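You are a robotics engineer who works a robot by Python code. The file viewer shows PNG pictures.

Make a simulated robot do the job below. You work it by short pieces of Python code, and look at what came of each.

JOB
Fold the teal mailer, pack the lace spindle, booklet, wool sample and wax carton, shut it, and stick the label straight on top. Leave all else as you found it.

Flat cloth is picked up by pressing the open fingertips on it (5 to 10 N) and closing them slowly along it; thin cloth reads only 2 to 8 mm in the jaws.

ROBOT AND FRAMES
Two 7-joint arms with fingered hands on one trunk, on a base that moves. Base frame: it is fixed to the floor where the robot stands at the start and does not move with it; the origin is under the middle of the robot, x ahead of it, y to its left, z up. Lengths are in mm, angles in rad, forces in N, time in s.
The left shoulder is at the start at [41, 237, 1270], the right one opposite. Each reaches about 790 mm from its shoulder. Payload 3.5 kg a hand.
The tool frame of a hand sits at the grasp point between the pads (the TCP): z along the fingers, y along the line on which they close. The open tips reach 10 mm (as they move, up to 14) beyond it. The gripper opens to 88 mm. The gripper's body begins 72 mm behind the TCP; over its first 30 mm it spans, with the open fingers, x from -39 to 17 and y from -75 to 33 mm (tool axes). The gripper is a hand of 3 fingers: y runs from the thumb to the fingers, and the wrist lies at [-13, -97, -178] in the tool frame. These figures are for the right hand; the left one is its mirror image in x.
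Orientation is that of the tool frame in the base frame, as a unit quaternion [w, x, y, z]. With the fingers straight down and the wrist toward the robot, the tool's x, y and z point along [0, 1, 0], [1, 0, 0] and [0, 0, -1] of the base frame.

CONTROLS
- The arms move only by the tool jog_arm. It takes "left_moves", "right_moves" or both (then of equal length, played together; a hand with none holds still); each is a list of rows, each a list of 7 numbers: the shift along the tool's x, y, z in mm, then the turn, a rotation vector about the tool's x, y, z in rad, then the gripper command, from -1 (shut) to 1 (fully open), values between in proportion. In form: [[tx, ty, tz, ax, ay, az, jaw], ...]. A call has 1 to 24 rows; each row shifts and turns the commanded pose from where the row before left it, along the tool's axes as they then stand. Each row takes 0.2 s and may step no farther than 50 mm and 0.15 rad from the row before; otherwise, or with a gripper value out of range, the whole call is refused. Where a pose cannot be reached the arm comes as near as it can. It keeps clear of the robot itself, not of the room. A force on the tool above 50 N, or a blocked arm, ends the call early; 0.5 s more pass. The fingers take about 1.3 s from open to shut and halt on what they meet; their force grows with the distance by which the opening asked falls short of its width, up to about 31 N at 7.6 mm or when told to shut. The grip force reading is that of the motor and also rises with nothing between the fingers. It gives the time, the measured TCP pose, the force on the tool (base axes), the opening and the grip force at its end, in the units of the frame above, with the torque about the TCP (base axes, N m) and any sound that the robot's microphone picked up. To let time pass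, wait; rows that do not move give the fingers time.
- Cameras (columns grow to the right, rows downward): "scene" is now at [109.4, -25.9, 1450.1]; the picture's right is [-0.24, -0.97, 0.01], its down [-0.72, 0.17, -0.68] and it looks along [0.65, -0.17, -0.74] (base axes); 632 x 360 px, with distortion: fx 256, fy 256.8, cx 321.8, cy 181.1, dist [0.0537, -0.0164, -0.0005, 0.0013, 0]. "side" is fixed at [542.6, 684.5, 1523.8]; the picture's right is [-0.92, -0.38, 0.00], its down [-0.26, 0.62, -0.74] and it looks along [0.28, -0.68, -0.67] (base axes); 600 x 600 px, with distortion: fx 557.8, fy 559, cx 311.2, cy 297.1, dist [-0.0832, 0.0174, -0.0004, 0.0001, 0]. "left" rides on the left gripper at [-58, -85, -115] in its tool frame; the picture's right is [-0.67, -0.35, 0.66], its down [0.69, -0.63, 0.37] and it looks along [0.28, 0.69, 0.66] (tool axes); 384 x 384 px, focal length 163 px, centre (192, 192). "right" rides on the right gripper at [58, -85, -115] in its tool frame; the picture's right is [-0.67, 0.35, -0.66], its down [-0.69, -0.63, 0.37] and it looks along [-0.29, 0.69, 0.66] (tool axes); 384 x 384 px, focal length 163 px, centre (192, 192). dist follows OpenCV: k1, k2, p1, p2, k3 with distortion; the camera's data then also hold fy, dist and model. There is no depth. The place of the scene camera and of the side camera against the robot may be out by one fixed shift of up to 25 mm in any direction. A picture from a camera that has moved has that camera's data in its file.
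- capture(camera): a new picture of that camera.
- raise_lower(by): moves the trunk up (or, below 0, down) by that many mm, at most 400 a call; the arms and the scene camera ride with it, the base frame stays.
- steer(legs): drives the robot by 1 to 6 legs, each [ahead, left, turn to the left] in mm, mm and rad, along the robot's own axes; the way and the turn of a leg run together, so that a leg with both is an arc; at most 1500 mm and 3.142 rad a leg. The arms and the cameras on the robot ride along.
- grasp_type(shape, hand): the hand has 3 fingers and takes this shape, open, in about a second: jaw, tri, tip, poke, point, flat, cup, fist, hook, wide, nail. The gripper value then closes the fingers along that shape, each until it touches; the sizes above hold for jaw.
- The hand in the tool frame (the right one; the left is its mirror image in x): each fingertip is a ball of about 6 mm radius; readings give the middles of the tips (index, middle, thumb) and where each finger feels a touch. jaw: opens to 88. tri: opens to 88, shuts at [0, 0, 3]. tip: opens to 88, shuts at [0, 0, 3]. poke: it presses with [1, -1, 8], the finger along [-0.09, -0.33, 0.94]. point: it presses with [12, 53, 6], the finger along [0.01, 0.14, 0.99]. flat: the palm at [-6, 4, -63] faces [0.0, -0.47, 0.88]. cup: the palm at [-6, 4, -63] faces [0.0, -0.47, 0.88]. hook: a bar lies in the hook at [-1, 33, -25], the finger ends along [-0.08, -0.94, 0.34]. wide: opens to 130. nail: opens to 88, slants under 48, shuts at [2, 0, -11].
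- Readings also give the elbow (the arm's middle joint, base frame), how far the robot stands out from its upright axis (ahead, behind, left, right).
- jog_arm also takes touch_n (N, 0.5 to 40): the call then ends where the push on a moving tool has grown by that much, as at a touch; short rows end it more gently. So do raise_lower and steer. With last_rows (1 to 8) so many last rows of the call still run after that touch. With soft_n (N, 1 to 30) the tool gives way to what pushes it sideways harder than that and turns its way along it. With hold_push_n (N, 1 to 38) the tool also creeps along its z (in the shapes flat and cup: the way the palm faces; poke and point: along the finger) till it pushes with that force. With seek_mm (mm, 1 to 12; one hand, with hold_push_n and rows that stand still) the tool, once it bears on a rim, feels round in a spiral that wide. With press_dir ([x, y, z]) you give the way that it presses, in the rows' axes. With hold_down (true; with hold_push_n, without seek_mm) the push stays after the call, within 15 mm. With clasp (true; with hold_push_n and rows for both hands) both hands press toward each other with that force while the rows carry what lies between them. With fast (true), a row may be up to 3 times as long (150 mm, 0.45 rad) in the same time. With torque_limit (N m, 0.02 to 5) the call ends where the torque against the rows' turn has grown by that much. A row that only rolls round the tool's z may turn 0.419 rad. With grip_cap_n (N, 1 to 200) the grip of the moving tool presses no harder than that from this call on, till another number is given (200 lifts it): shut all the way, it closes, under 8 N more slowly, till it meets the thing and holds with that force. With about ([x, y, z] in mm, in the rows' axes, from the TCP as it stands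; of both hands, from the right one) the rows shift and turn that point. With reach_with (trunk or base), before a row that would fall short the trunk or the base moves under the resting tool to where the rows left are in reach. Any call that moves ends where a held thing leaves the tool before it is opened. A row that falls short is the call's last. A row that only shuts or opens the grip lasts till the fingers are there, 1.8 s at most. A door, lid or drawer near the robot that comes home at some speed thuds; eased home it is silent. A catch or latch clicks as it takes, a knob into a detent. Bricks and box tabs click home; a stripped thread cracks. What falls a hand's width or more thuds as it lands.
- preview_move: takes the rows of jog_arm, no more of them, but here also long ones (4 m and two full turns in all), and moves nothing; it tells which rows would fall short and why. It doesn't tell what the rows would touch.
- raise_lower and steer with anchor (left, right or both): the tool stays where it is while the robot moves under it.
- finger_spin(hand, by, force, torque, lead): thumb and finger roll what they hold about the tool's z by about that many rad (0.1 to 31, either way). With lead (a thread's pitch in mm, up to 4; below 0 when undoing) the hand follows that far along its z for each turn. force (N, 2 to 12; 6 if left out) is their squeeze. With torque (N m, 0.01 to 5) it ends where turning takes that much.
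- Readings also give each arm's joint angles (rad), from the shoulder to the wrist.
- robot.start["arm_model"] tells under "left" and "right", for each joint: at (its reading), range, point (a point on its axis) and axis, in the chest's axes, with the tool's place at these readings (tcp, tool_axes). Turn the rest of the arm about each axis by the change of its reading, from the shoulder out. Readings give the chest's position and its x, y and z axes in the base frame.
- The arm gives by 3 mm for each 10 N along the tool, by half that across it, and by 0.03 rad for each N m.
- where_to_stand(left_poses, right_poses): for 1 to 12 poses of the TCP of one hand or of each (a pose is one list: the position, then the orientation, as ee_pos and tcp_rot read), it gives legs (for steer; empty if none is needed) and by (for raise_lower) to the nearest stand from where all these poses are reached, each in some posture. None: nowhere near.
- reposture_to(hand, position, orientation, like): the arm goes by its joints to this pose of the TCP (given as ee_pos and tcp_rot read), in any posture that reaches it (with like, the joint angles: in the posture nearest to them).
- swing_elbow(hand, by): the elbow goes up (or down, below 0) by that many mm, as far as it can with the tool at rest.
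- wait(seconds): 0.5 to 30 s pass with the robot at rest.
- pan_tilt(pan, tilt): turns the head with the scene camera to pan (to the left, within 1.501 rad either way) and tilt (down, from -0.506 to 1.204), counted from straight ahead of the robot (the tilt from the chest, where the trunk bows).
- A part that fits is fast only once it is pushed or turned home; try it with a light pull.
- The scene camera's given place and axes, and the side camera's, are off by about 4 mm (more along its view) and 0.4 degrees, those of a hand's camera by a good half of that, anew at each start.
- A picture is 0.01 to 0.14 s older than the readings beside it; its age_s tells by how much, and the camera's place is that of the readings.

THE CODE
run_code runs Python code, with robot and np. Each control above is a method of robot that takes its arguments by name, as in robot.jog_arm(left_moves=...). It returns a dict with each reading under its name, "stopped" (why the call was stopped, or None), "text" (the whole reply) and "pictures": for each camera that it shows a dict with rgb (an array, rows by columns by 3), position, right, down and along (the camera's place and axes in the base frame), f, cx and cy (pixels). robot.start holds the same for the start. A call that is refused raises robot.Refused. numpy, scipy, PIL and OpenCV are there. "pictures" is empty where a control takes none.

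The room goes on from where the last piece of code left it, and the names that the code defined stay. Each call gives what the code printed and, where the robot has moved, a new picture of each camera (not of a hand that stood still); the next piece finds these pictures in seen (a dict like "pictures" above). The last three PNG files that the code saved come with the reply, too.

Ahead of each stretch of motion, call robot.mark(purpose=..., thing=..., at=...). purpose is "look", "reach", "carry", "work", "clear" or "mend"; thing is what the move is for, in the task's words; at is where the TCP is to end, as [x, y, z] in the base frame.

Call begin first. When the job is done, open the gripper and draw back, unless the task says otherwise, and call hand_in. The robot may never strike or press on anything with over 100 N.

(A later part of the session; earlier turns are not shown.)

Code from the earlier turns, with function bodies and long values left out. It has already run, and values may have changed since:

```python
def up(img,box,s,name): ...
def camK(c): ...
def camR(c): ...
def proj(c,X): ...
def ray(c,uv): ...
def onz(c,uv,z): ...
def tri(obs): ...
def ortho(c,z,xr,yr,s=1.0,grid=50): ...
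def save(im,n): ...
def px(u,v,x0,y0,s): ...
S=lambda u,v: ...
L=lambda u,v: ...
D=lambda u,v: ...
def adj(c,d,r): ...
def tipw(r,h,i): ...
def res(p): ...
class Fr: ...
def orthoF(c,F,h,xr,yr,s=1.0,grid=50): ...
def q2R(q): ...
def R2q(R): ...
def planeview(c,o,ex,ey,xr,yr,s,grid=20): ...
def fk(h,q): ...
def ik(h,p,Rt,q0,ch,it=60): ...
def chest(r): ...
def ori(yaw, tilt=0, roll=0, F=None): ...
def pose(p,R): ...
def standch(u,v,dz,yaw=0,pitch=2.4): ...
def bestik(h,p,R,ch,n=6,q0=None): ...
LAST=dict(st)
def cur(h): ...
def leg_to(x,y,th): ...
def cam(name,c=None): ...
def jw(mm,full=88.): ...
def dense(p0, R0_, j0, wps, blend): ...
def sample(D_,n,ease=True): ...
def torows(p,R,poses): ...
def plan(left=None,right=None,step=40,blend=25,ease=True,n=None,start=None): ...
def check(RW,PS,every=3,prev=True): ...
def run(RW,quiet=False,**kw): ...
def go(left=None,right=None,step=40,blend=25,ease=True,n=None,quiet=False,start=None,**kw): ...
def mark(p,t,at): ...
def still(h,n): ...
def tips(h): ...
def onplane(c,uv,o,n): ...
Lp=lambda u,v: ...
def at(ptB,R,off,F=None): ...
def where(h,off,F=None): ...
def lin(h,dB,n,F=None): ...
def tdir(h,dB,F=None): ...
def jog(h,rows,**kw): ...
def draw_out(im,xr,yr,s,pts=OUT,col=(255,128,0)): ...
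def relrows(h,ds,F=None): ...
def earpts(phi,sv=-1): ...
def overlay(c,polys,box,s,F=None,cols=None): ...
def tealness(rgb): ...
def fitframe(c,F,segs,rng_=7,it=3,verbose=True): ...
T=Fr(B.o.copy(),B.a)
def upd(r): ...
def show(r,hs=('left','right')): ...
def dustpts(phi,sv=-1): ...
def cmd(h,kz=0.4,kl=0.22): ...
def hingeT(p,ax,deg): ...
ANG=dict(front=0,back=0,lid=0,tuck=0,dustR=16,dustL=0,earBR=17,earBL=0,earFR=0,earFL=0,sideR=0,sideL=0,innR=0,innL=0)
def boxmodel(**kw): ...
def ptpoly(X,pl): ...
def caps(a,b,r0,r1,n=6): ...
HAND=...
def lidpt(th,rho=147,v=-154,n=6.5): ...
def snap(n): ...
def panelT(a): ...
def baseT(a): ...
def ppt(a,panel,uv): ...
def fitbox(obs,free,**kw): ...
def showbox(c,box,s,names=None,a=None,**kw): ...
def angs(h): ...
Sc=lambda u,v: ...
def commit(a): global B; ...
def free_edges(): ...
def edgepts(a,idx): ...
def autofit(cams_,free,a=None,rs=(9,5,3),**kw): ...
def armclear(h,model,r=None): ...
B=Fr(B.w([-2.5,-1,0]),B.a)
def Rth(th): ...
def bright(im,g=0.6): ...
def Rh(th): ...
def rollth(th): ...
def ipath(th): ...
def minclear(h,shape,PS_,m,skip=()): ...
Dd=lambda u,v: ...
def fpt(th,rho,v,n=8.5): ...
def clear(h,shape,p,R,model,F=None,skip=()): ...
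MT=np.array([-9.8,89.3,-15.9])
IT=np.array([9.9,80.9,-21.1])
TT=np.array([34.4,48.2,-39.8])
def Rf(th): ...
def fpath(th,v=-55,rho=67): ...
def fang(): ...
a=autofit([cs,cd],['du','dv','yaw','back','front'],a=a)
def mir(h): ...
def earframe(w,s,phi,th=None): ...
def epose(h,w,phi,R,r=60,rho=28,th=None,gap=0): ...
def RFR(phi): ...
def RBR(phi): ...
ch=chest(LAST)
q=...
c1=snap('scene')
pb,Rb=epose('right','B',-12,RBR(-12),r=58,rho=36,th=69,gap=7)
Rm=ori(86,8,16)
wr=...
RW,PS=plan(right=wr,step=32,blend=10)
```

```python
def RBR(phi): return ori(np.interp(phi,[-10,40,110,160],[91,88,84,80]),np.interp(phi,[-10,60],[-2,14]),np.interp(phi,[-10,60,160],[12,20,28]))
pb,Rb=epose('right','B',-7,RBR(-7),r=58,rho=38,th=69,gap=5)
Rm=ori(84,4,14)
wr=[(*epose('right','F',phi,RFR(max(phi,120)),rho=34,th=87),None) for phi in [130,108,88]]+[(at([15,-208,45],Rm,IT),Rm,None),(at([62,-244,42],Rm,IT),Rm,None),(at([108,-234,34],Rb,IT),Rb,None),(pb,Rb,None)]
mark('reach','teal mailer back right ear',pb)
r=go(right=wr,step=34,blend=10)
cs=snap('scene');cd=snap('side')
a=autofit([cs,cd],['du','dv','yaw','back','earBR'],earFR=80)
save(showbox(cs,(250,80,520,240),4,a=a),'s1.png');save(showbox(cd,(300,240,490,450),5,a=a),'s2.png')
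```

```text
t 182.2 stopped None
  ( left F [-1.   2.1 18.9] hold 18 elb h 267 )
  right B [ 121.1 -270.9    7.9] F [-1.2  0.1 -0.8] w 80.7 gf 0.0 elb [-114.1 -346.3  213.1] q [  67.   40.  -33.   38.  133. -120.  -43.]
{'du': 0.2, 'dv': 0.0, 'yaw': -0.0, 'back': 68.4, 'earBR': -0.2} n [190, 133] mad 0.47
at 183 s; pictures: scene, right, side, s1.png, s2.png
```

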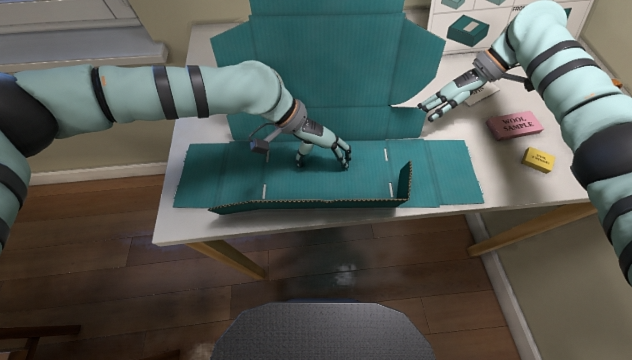

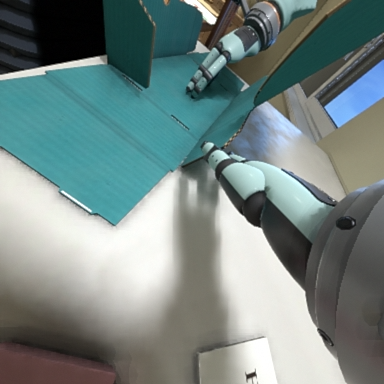

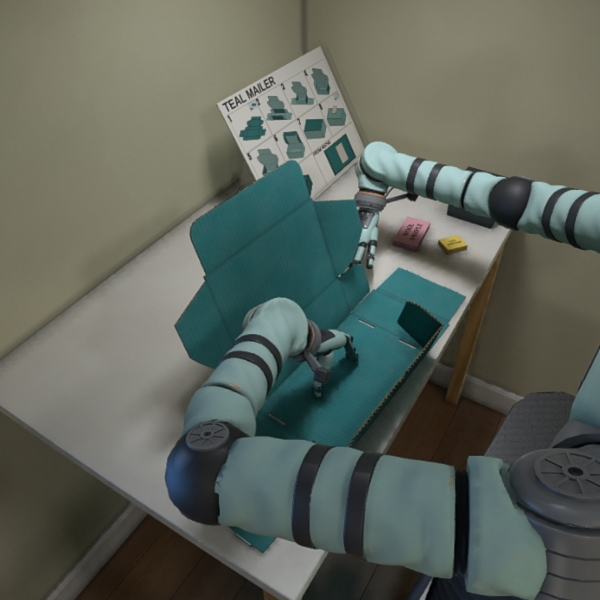

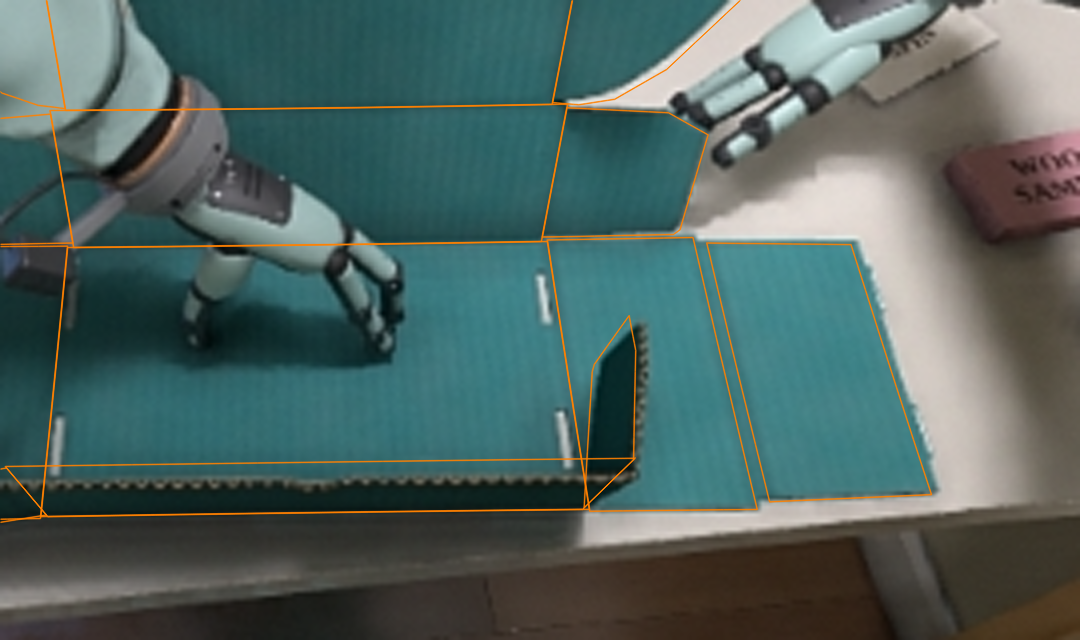

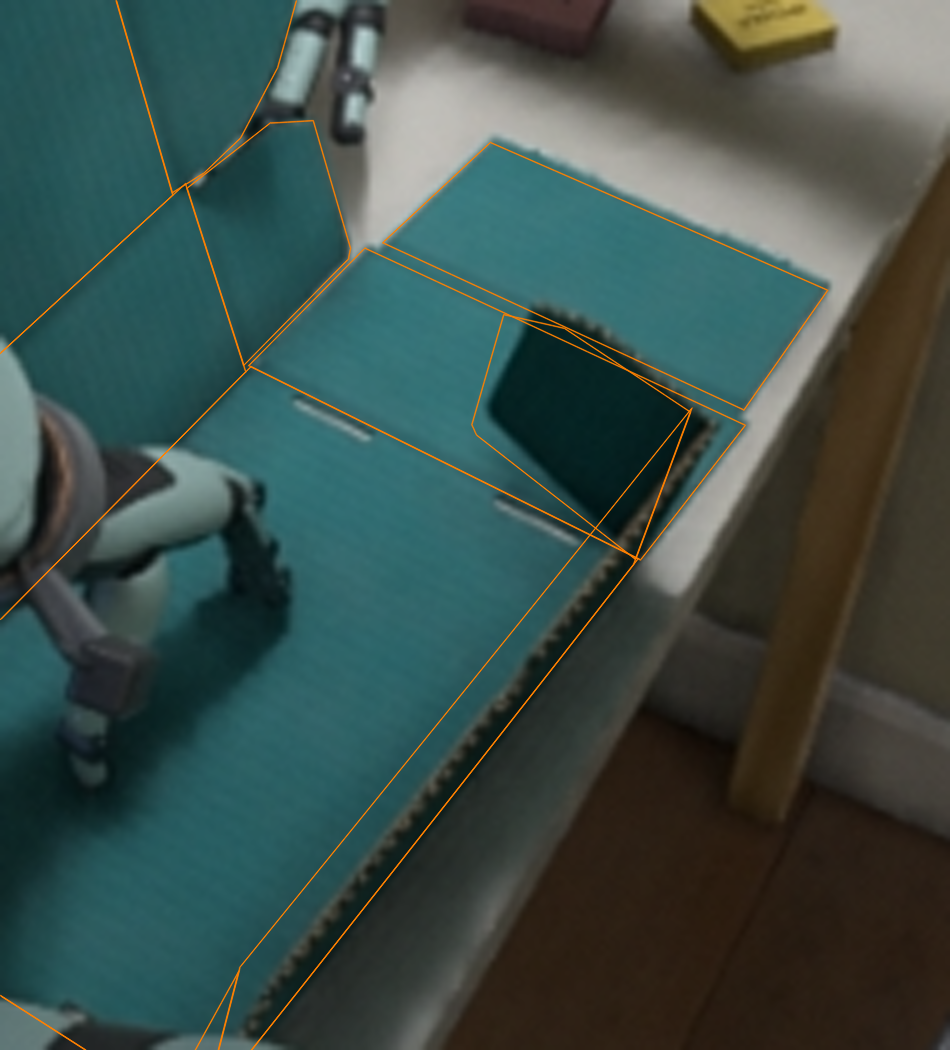

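```python
a.update(front=78.5,earFR=77);commit(a)
def RBR(phi): return ori(np.interp(phi,[-10,40,110,160],[91,88,86,82]),np.interp(phi,[-10,60,160],[-2,10,8]),np.interp(phi,[-10,60,160],[12,20,30]))
thb=lambda phi: np.interp(phi,[0,30,70,100,150],[70,76,74,69,66])
rhob=lambda phi: np.interp(phi,[0,50,100,150],[38,34,15,15])
wr=[(*epose('right','B',phi,RBR(phi),r=58,rho=rhob(phi),th=thb(phi)),None) for phi in [5,22,40,60,80,100,120,136,150]]
for (p,R,j),phi in zip(wr,[5,22,40,60,80,100,120,136,150]): print(phi,B.l(p+R@MT),clear('right','flat',p,R,boxmodel(back=thb(phi),earBR=phi)))
RW,PS=plan(right=wr,step=18,blend=6);RW['right']+=still('right',3)
check(RW,PS,4)
```

```text
frame in table [-63.   13.6   0. ] -5.5
5 [ 114.9 -184.5   24.5] {'palm': '36 earBR', 'wrist': '83 table', 'cam': '121 table', 'index': '0 earBR', 'middle': '19 earBR', 'thumb': '14 earBR'}
22 [  95.8 -182.9   28.4] {'palm': '43 earBR', 'wrist': '79 table', 'cam': '117 table', 'index': '0 earBR', 'middle': '15 earBR', 'thumb': '13 earBR'}
40 [  78.3 -175.7   31. ] {'palm': '51 earBR', 'wrist': '72 table', 'cam': '112 table', 'index': '0 earBR', 'middle': '10 earBR', 'thumb': '17 earBR'}
60 [  57.6 -165.6   34.1] {'palm': '58 innR', 'wrist': '64 innR', 'cam': '105 table', 'index': '0 earBR', 'middle': '3 earBR', 'thumb': '29 earBR'}
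80 [  39.6 -151.7   35.6] {'palm': '59 innR', 'wrist': '64 innR', 'cam': '110 table', 'index': '5 earBR', 'middle': '0 earBR', 'thumb': '39 earFR'}
100 [  32.8 -132.3   34.5] {'palm': '58 sideR', 'wrist': '63 innR', 'cam': '109 innR', 'index': '12 earBR', 'middle': '0 earBR', 'thumb': '19 earFR'}
120 [  37.5 -112.4   33.9] {'palm': '53 dustR', 'wrist': '62 innR', 'cam': '110 innR', 'index': '17 earBR', 'middle': '0 earBR', 'thumb': '13 earFR'}
136 [ 45.6 -98.3  31.4] {'palm': '43 dustR', 'wrist': '53 dustR', 'cam': '101 dustR', 'index': '20 earBR', 'middle': '0 earBR', 'thumb': '22 earFR'}
150 [ 55.3 -88.3  27.8] {'palm': '34 dustR', 'wrist': '44 dustR', 'cam': '90 dustR', 'index': '21 earBR', 'middle': '0 earBR', 'thumb': '33 earFR'}
right 3 tcp [  61.4 -263.4    9.4] err 0 q [  53.   47.  -30.   60.  142. -117.  -32.] elb [-166.5 -400.2  181.5] wr [ 119.7 -380.5  164.6]
right 7 tcp [   8.2 -221.2   11. ] err 0 q [  44.   50.  -29.   77.  144. -108.  -22.] elb [-202.4 -421.4  161.8] wr [  75.7 -350.   152.6]
right 11 tcp [  22.3 -170.9    7.7] err 0 q [  49.   44.  -33.   73.  141. -105.  -16.] elb [-176.8 -391.2  156.3] wr [  96.1 -302.4  143.4]
every row is in reach
right fingertips at the last pose, as now bent (base frame): [[741.0, 2.0, 842.0], [756.0, 4.0, 827.0], [715.0, -25.0, 866.0]]
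at 185 s; pictures: scene, side
```

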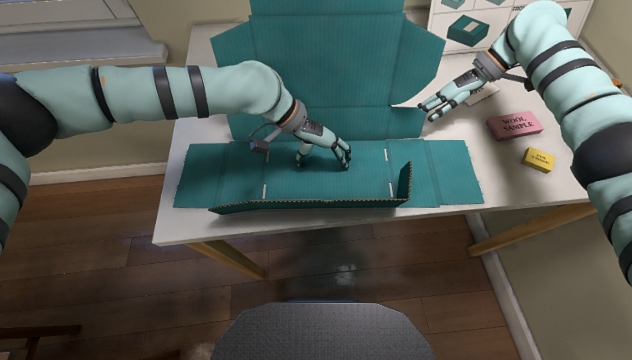

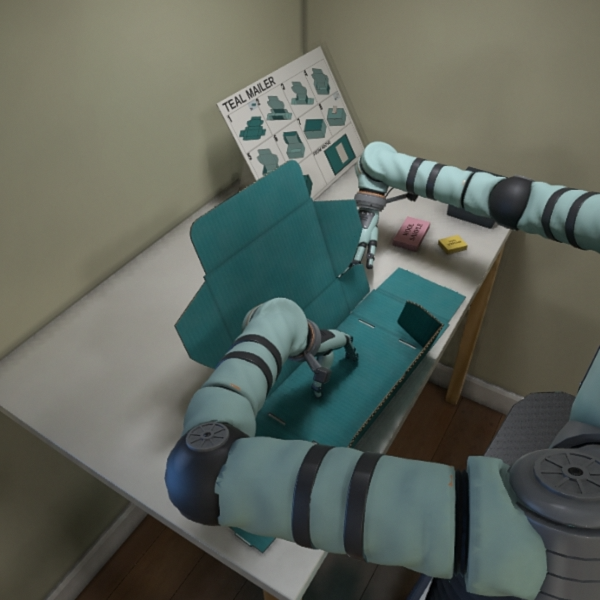

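```python
rhob=lambda phi: np.interp(phi,[0,50,100,150],[38,36,19,16])
wr=[(*epose('right','B',phi,RBR(phi),r=58,rho=rhob(phi),th=thb(phi)),None) for phi in [5,22,40,60,80,100,120,136,150]]
RW,PS=plan(right=wr,step=18,blend=6);RW['right']+=still('right',3)
mark('work','teal mailer back right ear',wr[-1][0])
r=run(RW)
cs=snap('scene');cd=snap('side')
a=autofit([cs,cd],['du','dv','yaw','back'],earBR=150)
save(showbox(cs,(250,80,520,240),4,a=a),'s1.png');save(showbox(cd,(300,240,490,450),5,a=a),'s2.png')
```

```text
t 188.6 stopped None
  ( left F [-1.3  0.9 18. ] hold 18 elb h 266 )
  right B [  22.9 -170.1    8.7] F [-0.   0.2  0.7] w 0.0 gf 0.1 elb [-178.3 -392.7  155.2] q [  49.   45.  -33.   74.  141. -105.  -15.]
     right_mean force [-0.44, -0.54, 0.43]
     right_touch [None, [-12.8, 97.5, -17.3], None]
{'du': 0.1, 'dv': 0.4, 'yaw': -0.0, 'back': 61.0} n [172, 130] mad 0.39
at 189 s; pictures: scene, right, side, s1.png, s2.png
```

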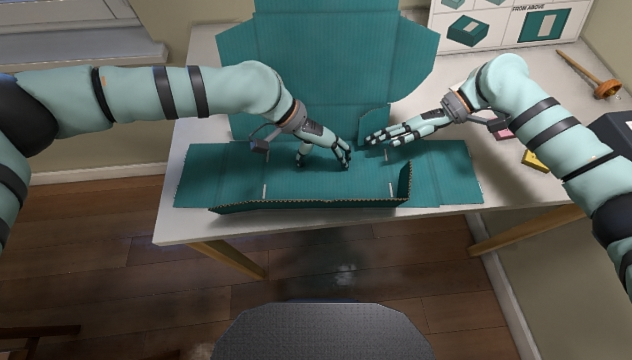

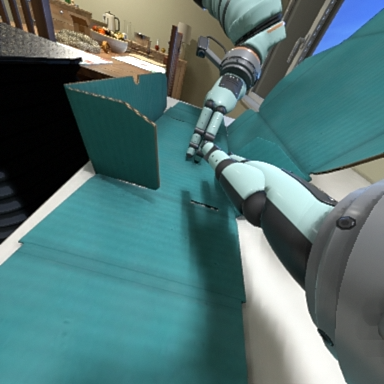

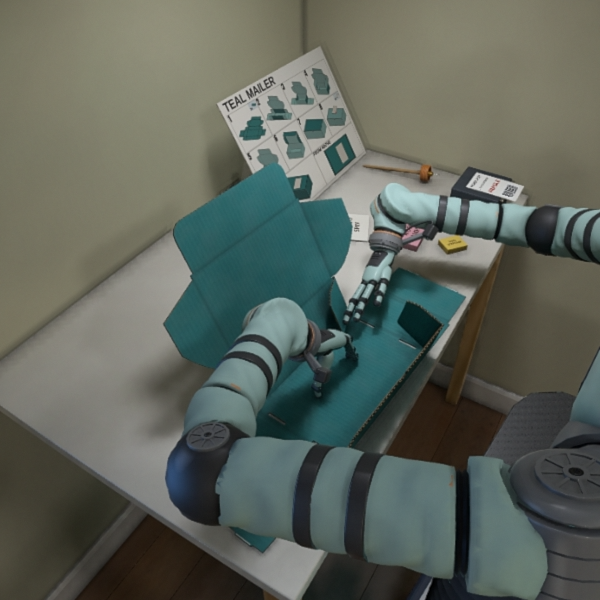

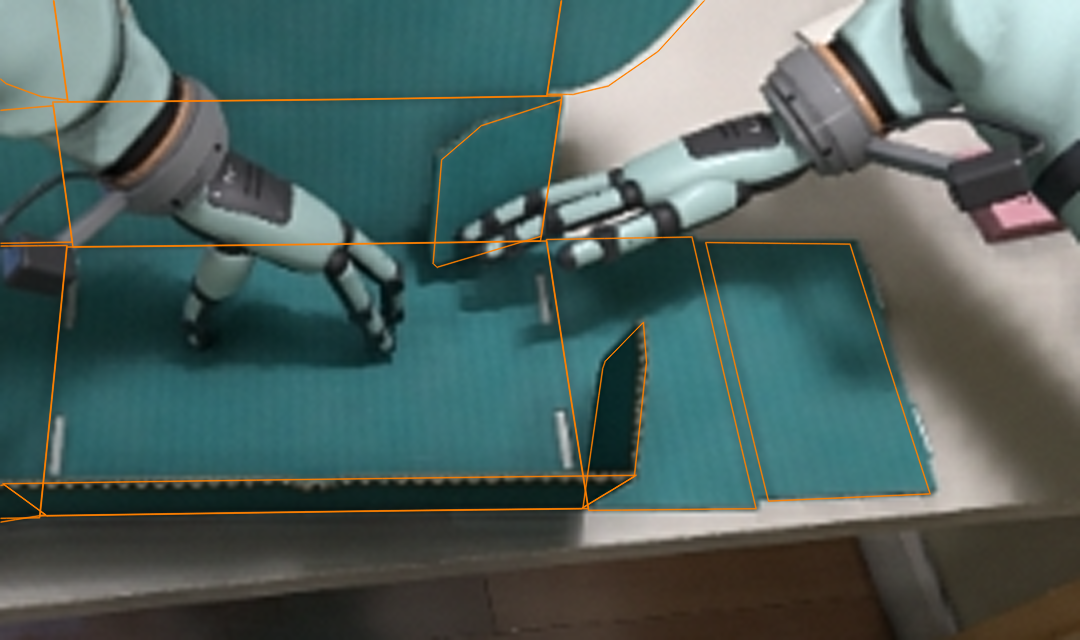

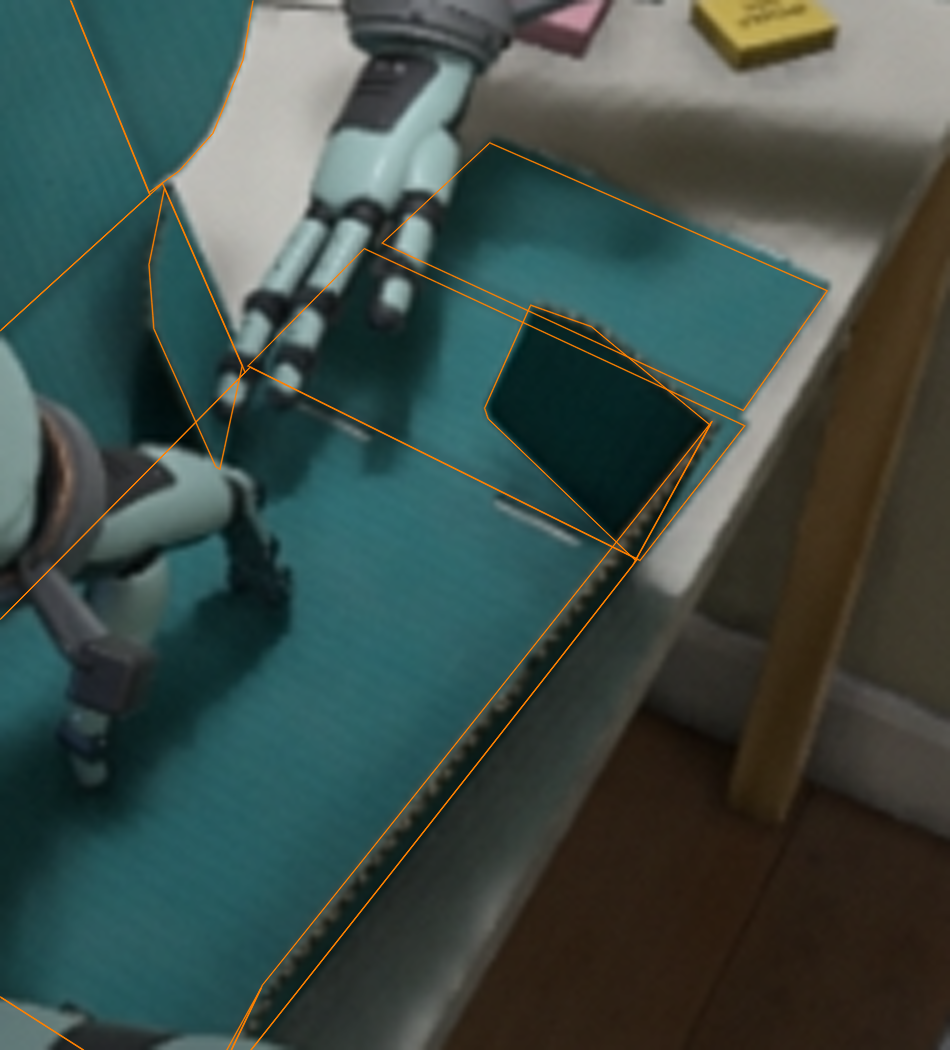

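```python
Rm=ori(78,14,14)
wr1=[(*epose('right','B',phi,RBR(phi),r=58,rho=18,th=64),None) for phi in [132,112,92]]+[(at([26,-195,42],Rm,MT),Rm,None),(at([-20,-245,58],ori(62,24,6),MT),ori(62,24,6),None)]
RW1,PS1=plan(right=wr1,step=34,blend=12)
for p,R,j in PS1['right'][3:]: print(B.l(p+R@MT),clear('right','flat',p,R,boxmodel(back=65,earBR=76)))
# new box frame
Bn=Fr(T.w([-81,12,0]),T.a+np.radians(-12.5))
pl,Rl=cmd('left');Rz=Bn.R@B.R.T
pl2=Bn.w(B.l(pl));Rl2=Rz@Rl
print(B.l(pl2)-B.l(pl))
def spt(s,th,sr,u,n=8.5):
    a_=np.radians(th);return np.array([u,s*(138+sr*np.cos(a_)+n*np.sin(a_)),-0.7+sr*np.sin(a_)-n*np.cos(a_)])
def RS(th,F=None): return ori(np.interp(th,[0,15,45,80,105],[42,48,66,82,86]),np.interp(th,[0,15,45,105],[41,39,32,24]),0,F=F)
def spath(th,F=None,sr=67):
    F=F or B;R=RS(th,F);return F.w(spt(-1,th,sr,np.interp(th,[0,30,90],[-68,-64,-35])))-R@MT,R
ch=chest(LAST);q=np.array(LAST['right_joint angles'])
for P_ in PS1['right']: q=ik('right',P_[0],P_[1],q,ch)[0]
Rp=RS(0,Bn);wr2=[(Bn.w([-108,-238,45])-Rp@MT,Rp,None),(Bn.w([-110,-240,-15])-Rp@MT,Rp,None)]
for p,R,j in wr2:
    q,ep,er,pts=ik('right',p,R,q,ch);print('pre err %.0f'%ep,np.round(q*57.3),Bn.l(pts[3]),Bn.l(pts[5]),'cam',B.l(p+R@[58,-85,-115]))
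for th in [0,10,20,35,50,70,90,104]:
    p,R=spath(th,Bn);q,ep,er,pts=ik('right',p,R,q,ch)
    print(th,'err %.0f'%ep,np.round(q*57.3),'elb',Bn.l(pts[3]),'cam',B.l(p+R@[58,-85,-115]),clear('right','flat',p,R,boxmodel(back=65,earBR=90,earFR=90,sideR=th),F=Bn))
q,ep,er,pts=ik('left',pl2,Rl2,np.array(LAST['left_joint angles']),ch);print(ep,np.round(q*57.3),Bn.l(pts[3]))
```

```text
[  28.8 -182.9   41.7] {'palm': '62 innR', 'wrist': '67 table', 'cam': '100 table', 'index': '30 earBR', 'middle': '23 earBR', 'thumb': '60 sideR'}
[  20.2 -201.4   44.1] {'palm': '61 innR', 'wrist': '64 table', 'cam': '92 table', 'index': '44 sideR', 'middle': '37 sideR', 'thumb': '59 innR'}
[   8.  -215.    48.6] {'palm': '62 innR', 'wrist': '61 table', 'cam': '92 table', 'index': '47 sideR', 'middle': '41 sideR', 'thumb': '59 innR'}
[  -5.  -229.1   53.1] {'palm': '61 table', 'wrist': '58 table', 'cam': '97 table', 'index': '50 innR', 'middle': '46 innR', 'thumb': '59 innR'}
[ -15.1 -239.9   56.4] {'palm': '59 table', 'wrist': '56 table', 'cam': '102 table', 'index': '53 innR', 'middle': '49 innR', 'thumb': '59 innR'}
[ -20. -245.   58.] {'palm': '58 table', 'wrist': '56 table', 'cam': '106 table', 'index': '54 innR', 'middle': '51 innR', 'thumb': '59 innR'}
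[-16.8  -4.9   0. ]
pre err 0 [-41.  13.  16. 128. 124. -59. -75.] [-562.9 -346.3  110.6] [-289.5 -405.3   45.1] cam [-353.8 -283.7    5.4]
pre err 0 [-37.  10.  15. 115. 127. -64. -84.] [-547.5 -330.9   90.6] [-291.5 -407.3  -14.8] cam [-356.  -285.4  -54.6]
0 err 0 [-31.   9.  10. 117. 116. -57. -78.] elb [-522.2 -327.9   69.8] cam [-310.1 -255.8  -48.8] {'palm': '45 innR', 'wrist': '85 innR', 'cam': '151 innR', 'index': '4 sideR', 'middle': '1 sideR', 'thumb': '45 sideR'}
10 err 0 [-30.  14.  10. 119. 116. -58. -73.] elb [-514.3 -354.7   72.9] cam [-305.  -270.8  -32.4] {'palm': '43 innR', 'wrist': '82 innR', 'cam': '146 innR', 'index': '2 sideR', 'middle': '1 sideR', 'thumb': '43 sideR'}
20 err 0 [-28.  20.  10. 121. 116. -60. -68.] elb [-500.9 -385.1   77.5] cam [-297.2 -286.9  -14.4] {'palm': '41 innR', 'wrist': '80 innR', 'cam': '142 innR', 'index': '1 sideR', 'middle': '1 sideR', 'thumb': '42 sideR'}
35 err 0 [-24.  31.  10. 122. 119. -64. -60.] elb [-466.8 -432.7   87.4] cam [-277.3 -311.    14.3] {'palm': '41 innR', 'wrist': '82 innR', 'cam': '139 innR', 'index': '1 sideR', 'middle': '1 sideR', 'thumb': '39 sideR'}
50 err 0 [-18.  39.   9. 121. 122. -68. -54.] elb [-424.  -466.8   97.3] cam [-250.2 -326.2   39.2] {'palm': '49 innR', 'wrist': '73 table', 'cam': '138 table', 'index': '2 sideR', 'middle': '1 sideR', 'thumb': '35 sideR'}
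70 err 0 [ -8.  47.   5. 119. 126. -73. -49.] elb [-368.9 -489.4  107. ] cam [-213.6 -331.8   62.7] {'palm': '61 table', 'wrist': '59 table', 'cam': '117 table', 'index': '6 sideR', 'middle': '1 sideR', 'thumb': '37 sideR'}
90 err 0 [  0.  50.  -1. 117. 126. -76. -45.] elb [-322.8 -495.5  113.2] cam [-182.6 -323.5   79. ] {'palm': '63 table', 'wrist': '59 table', 'cam': '106 table', 'index': '8 sideR', 'middle': '1 sideR', 'thumb': '43 sideR'}
104 err 0 [  4.  51.  -4. 118. 124. -76. -42.] elb [-305.  -494.7  114.7] cam [-173.4 -310.9   85.5] {'palm': '65 earFR', 'wrist': '63 table', 'cam': '106 table', 'index': '-4 earFR', 'middle': '-3 earFR', 'thumb': '32 earFR'}
0.007581513086970811 [ 81.  40. -83.  89. 128. -54. -31.] [-104.   338.4  256.7]
at 189 s; pictures: none, as the robot has not moved
```

```python
mark('clear','teal mailer back right ear',wr1[-1][0])
r=run(RW1,quiet=True)
mark('reach','teal mailer right side panel',wr2[-1][0])
RW,PS=plan(left=[(pl2,Rl2,None)],right=wr2,step=24,blend=20,start={'left':(pl,Rl)})
r=run(RW)
r=jog('left',still('left',3),hold_push_n=18,hold_down=True,press_dir=tdir('left',[0,0,-1]))
cs=snap('scene');cd=snap('side')
o=B.l(Bn.o)
a=autofit([cs,cd],['du','dv','yaw','back'],du=o[0],dv=o[1],yaw=np.degrees(Bn.a-B.a),earBR=74,back=65,rs=(12,7,4,3))
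commit(a)
save(showbox(cs,(250,80,520,260),4),'s1.png');save(showbox(cd,(300,240,510,470),5),'s2.png')
```

```text
t 195.2 stopped None
  left B [-0.4  5.   9.1] F [ 5.4  2.4 18.3] w 78.3 gf 0.0 elb [-79.4 347.1 261.9] q [ 82.  41. -82.  91. 128. -55. -30.]
     left_touch [None, [13.3, 50.1, 9.6], [3.6, -52.4, 6.8]]
  right B [-210.8 -252.   -84.4] F [-0.1  0.4 -1.3] w 0.0 gf 0.0 elb [-605.3 -273.3   97. ] q [-38.  12.  13. 116. 129. -61. -86.]
t 196.4 stopped None
  left B [-1.7  7.8  9.7] F [ 4.4  4.9 18.4] w 78.2 gf 0.2 elb [-78.9 349.1 264.1] q [ 82.  41. -82.  91. 128. -55. -30.]
     left_mean force [4.5, 4.48, 18.41]
     left_touch [None, [12.6, 52.6, 9.8], [3.4, -51.4, 5.8]]
  ( right F [-1.5 -0.4 -1.1] hold None elb h 97 )
{'du': -0.3, 'dv': 0.6, 'yaw': -0.0, 'back': 61.1} n [176, 150] mad 0.39
frame in table [-63.3  14.2   0. ] -5.5
at 197 s; pictures: scene, right, left, side, s1.png, s2.png
```

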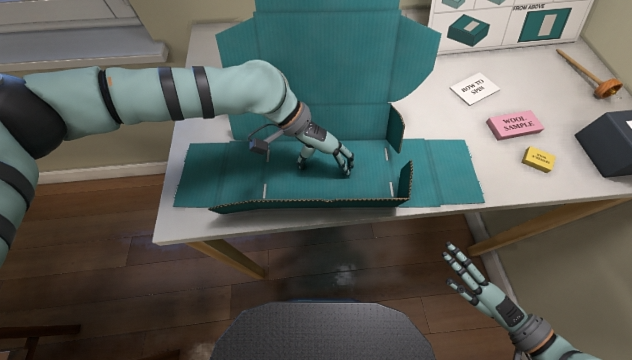

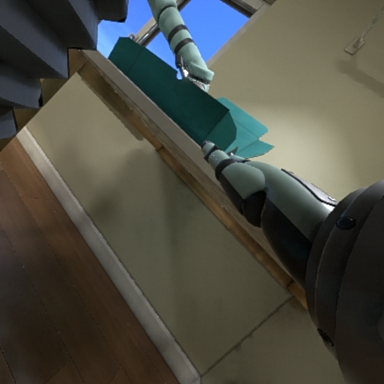

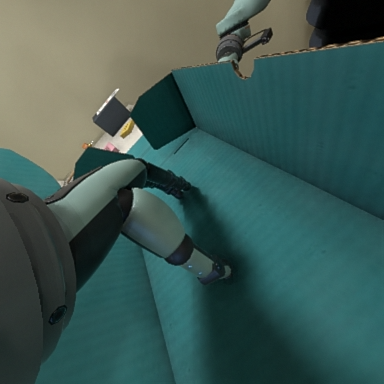

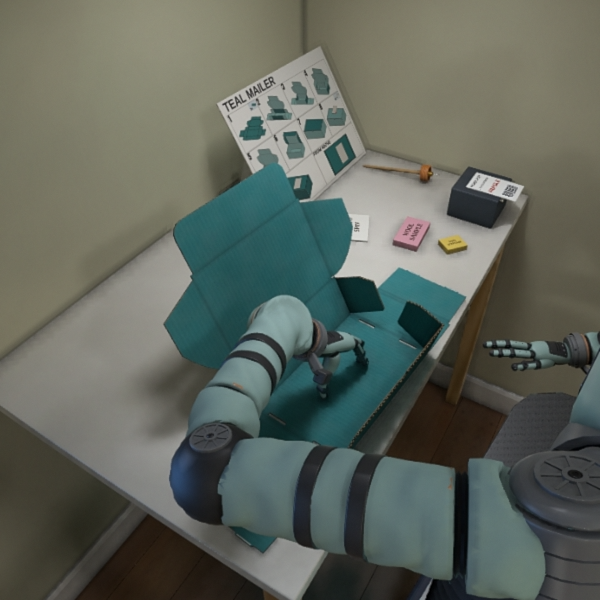

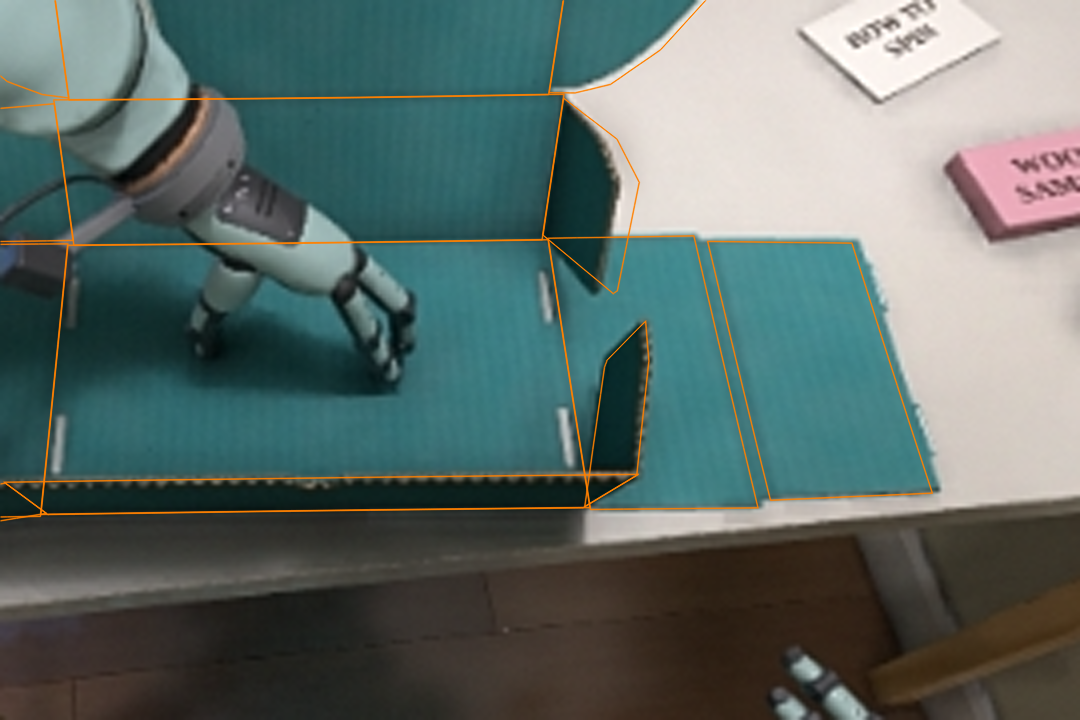

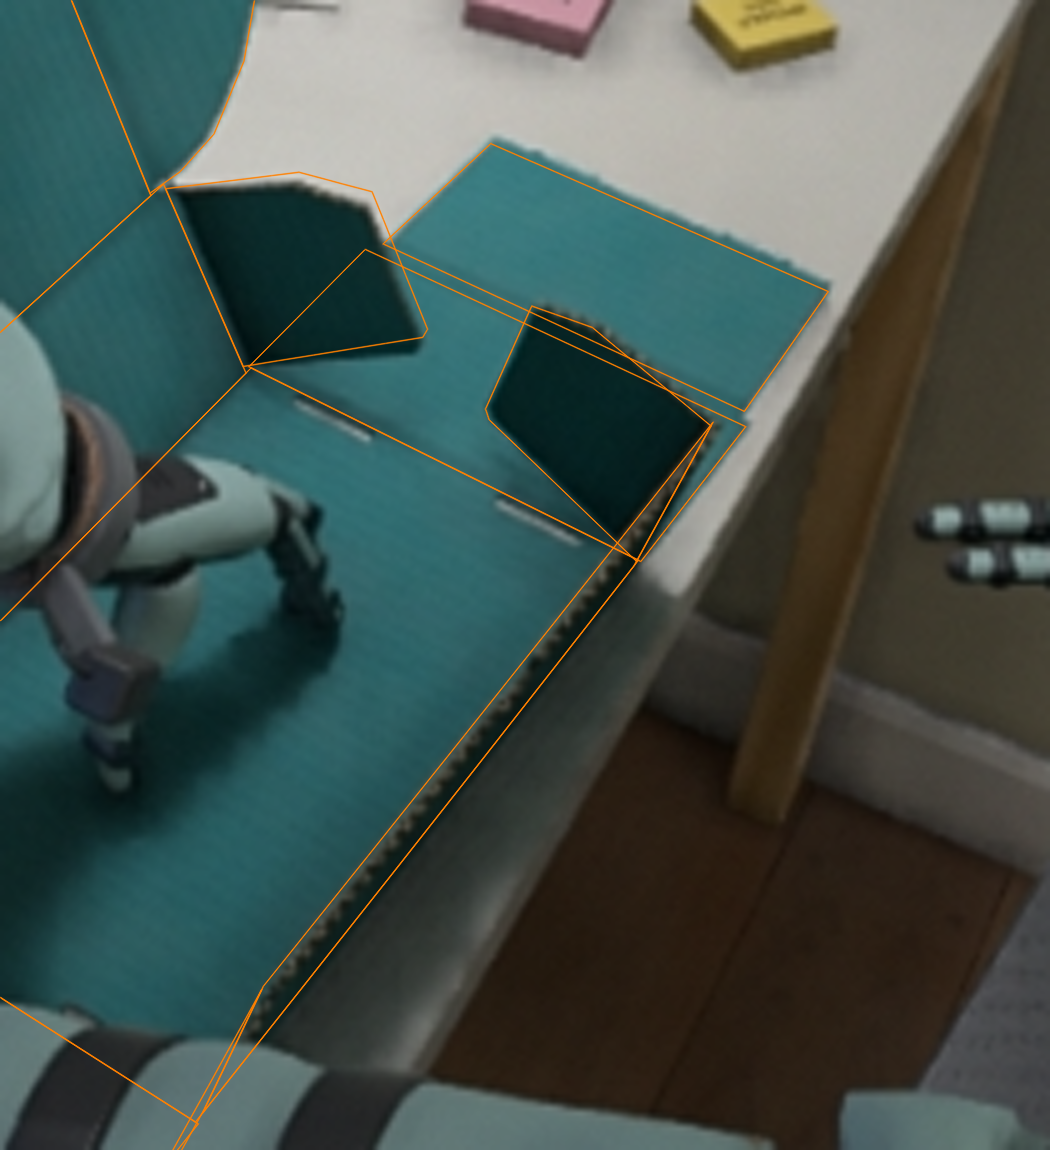

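```python
ANG['earBR']=80
Bn=Fr(T.w([-82,18,0]),T.a+np.radians(-12.5))
Rl2=ori(-88,2,-10,F=Bn)
JI=np.array([5,49,2.]);JM=np.array([-9,50,3.]);JT=np.array([0,-50,1.])
pl2=Bn.w([-75.5,-32,9.5])-Rl2@(JI*mir('left'))
print([Bn.l(pl2+Rl2@(x*mir('left'))) for x in (JI,JM,JT)],clear('left','jaw',pl2,Rl2,boxmodel(),F=Bn))
pl,Rl=cur('left')
p1=pl+B.d([-8,0,4]);R1=ori(-90,2,-10);pm=B.w([-70,-33,10])-R1@(JI*mir('left'))
RW,PS=plan(left=[(p1,Rl,None),(pm,R1,None),(pl2,Rl2,None)],step=16,blend=6,start={'left':cmd('left')})
print(len(RW['left']));check(RW,PS,3,prev=False)
mark('carry','teal mailer',pl2)
r=run(RW)
r=jog('left',lin('left',[0,0,-3],1)+still('left',4),hold_push_n=18,hold_down=True,press_dir=tdir('left',[0,0,-1]))
cs=snap('scene');cd=snap('side')
o=B.l(Bn.o)
a=autofit([cs,cd],['du','dv','yaw','back'],du=o[0],dv=o[1],yaw=np.degrees(Bn.a-B.a),rs=(12,7,4,3))
commit(a);print(tips('left'))
save(showbox(cs,(150,80,520,260),3),'s1.png');save(showbox(cd,(300,240,510,470),4),'s2.png')
```

```text
[array([-75.5, -32. ,   9.5]), array([-61.9, -32.6,   6.1]), array([-74.5,  67.1,   6.2])] {'palm': '24 front', 'wrist': '28 front', 'cam': '33 front', 'index': '1 front', 'middle': '-1 base', 'thumb': '-1 base'}
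8
left 2 tcp [-32.9  11.   11.9] err 0 q [ 83.  45. -85. 100. 121. -48. -21.] elb [-84.2 366.2 270.3] wr [ 14.3 111.1 182. ]
left 5 tcp [-75.   21.    9.2] err 0 q [ 83.  49. -90. 110. 111. -41. -11.] elb [-90.7 384.  280.4] wr [-28.4 122.5 178.9]
left 7 tcp [-88.6  27.8   8.9] err 0 q [ 83.  50. -90. 113. 112. -42. -13.] elb [-93.6 389.6 279.8] wr [-37.  126.7 178.5]
t 199.0 stopped None
  left B [-88.4  26.6  10.5] F [1.2 0.1 3.6] w 80.7 gf 0.1 elb [-90.4 391.7 283. ] q [ 83.  50. -89. 113. 112. -42. -13.]
     left_touch [[-8.1, 51.6, 5.2], [12.7, 53.0, 8.8], None]
  ( right F [ 0.3 -0.8  0.2] hold None elb h 97 )
t 200.6 stopped None
  left B [-89.2  25.7   8.2] F [ 0.7 -0.  19.8] w 81.3 gf 0.1 elb [-94.1 390.9 277. ] q [ 82.  50. -89. 113. 113. -42. -14.]
     left_mean force [1.49, 1.35, 17.71]
     left_touch [[-8.9, 50.7, 5.1], [11.9, 53.3, 9.5], [2.9, -55.0, 5.6]]
  ( right F [0.1 0.  0.1] hold None elb h 98 )
{'du': -15.8, 'dv': 6.3, 'yaw': -2.4, 'back': 60.8} n [139, 173] mad 0.53
frame in table [-78.8  18.7   0. ] -7.9
[[-81.2 -29.1   9.7]
 [-68.8 -31.    6.4]
 [-72.1  71.1   5.1]]
at 201 s; pictures: scene, left, side, s1.png, s2.png
```

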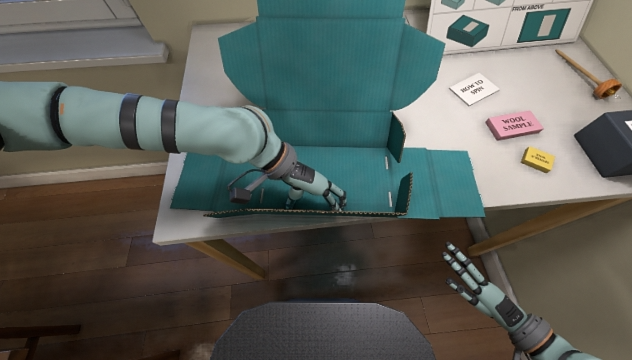

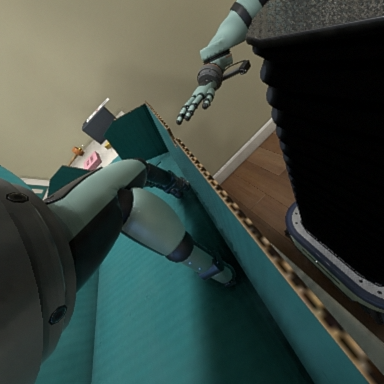

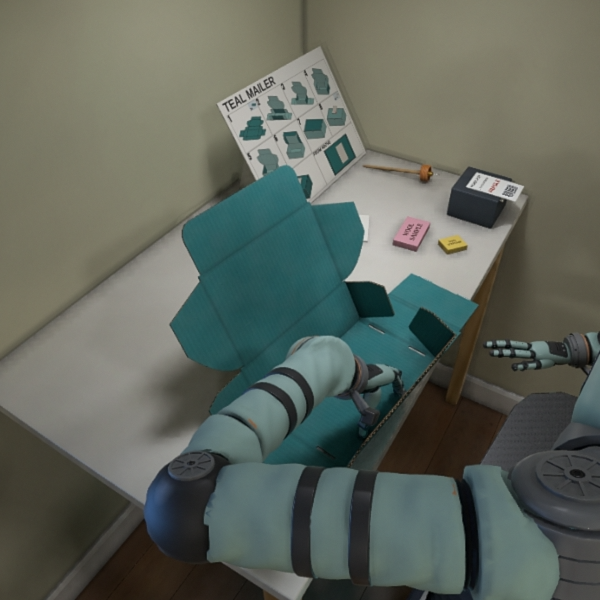

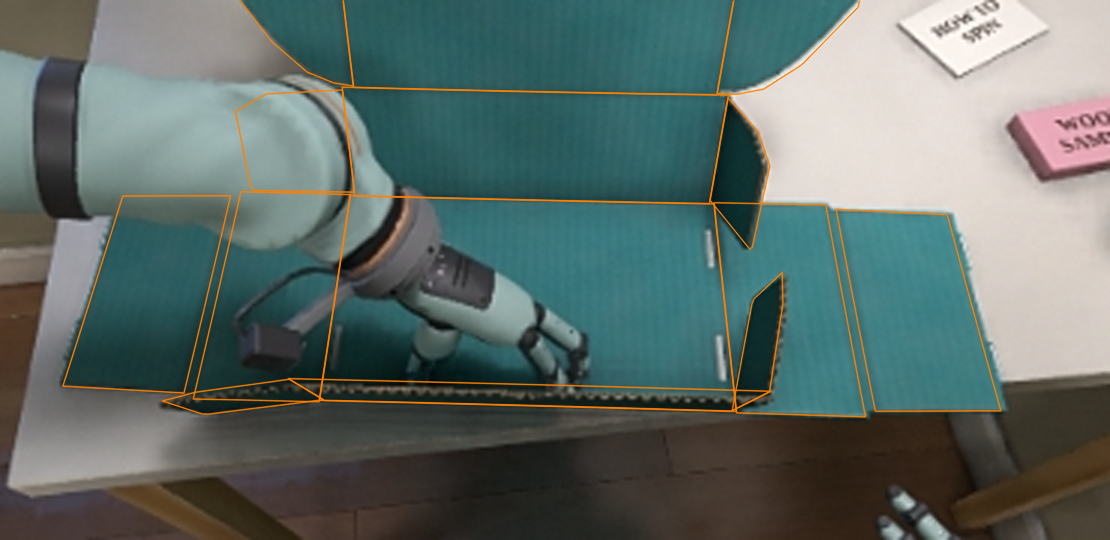

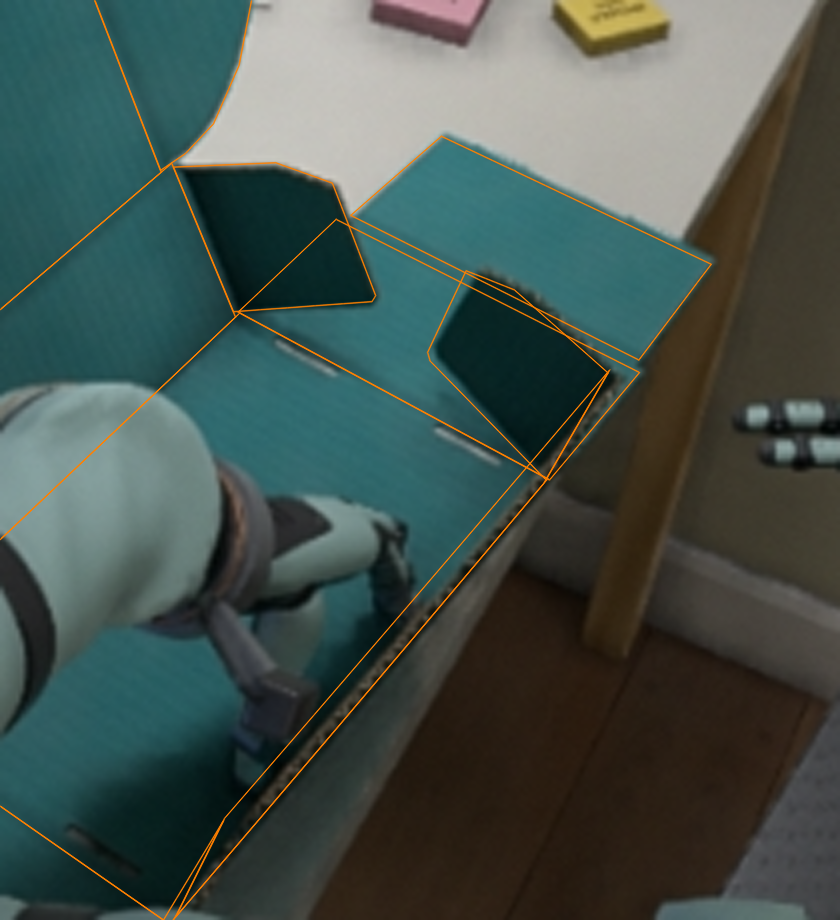

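```python
p,R=cur('left')
print([B.l(p+R@np.array(x)) for x in LAST['left_touch'] if x],(B.w(tips('left'))-p)@R)
cl=snap('left');cr=snap('right')
edge=[B.l(T.w([[-176,-450,-2],[-176,350,-2]]))]
print(edge)
ANG['front']=75.5
m=boxmodel()
save(overlay(cs,edge+[m['sideR'],m['innR']],(380,150,560,260),6),'s1.png')
save(overlay(cl,[m[k] for k in ('base','front','earFR','earBR','back')],(0,0,384,384),3),'s2.png')
save(overlay(cr,edge+[B.l(T.w([[-176,-450,-27],[-176,350,-27]]))]+[m[k] for k in ('sideR','innR','front')],(40,20,340,320),4),'s3.png')
```

```text
[array([-85.8, -30.7,   6.9]), array([-66.2, -34.4,  -1. ]), array([-70.2,  74.3,  -0.3])] [[ -5.   49.    1.5]
 [  7.9  50.3   2.6]
 [  0.3 -51.5   0.8]]
[array([[ -31.7, -477.6,   -2. ],
       [-141.9,  314.8,   -2. ]])]
at 201 s; pictures: s1.png, s2.png, s3.png
```

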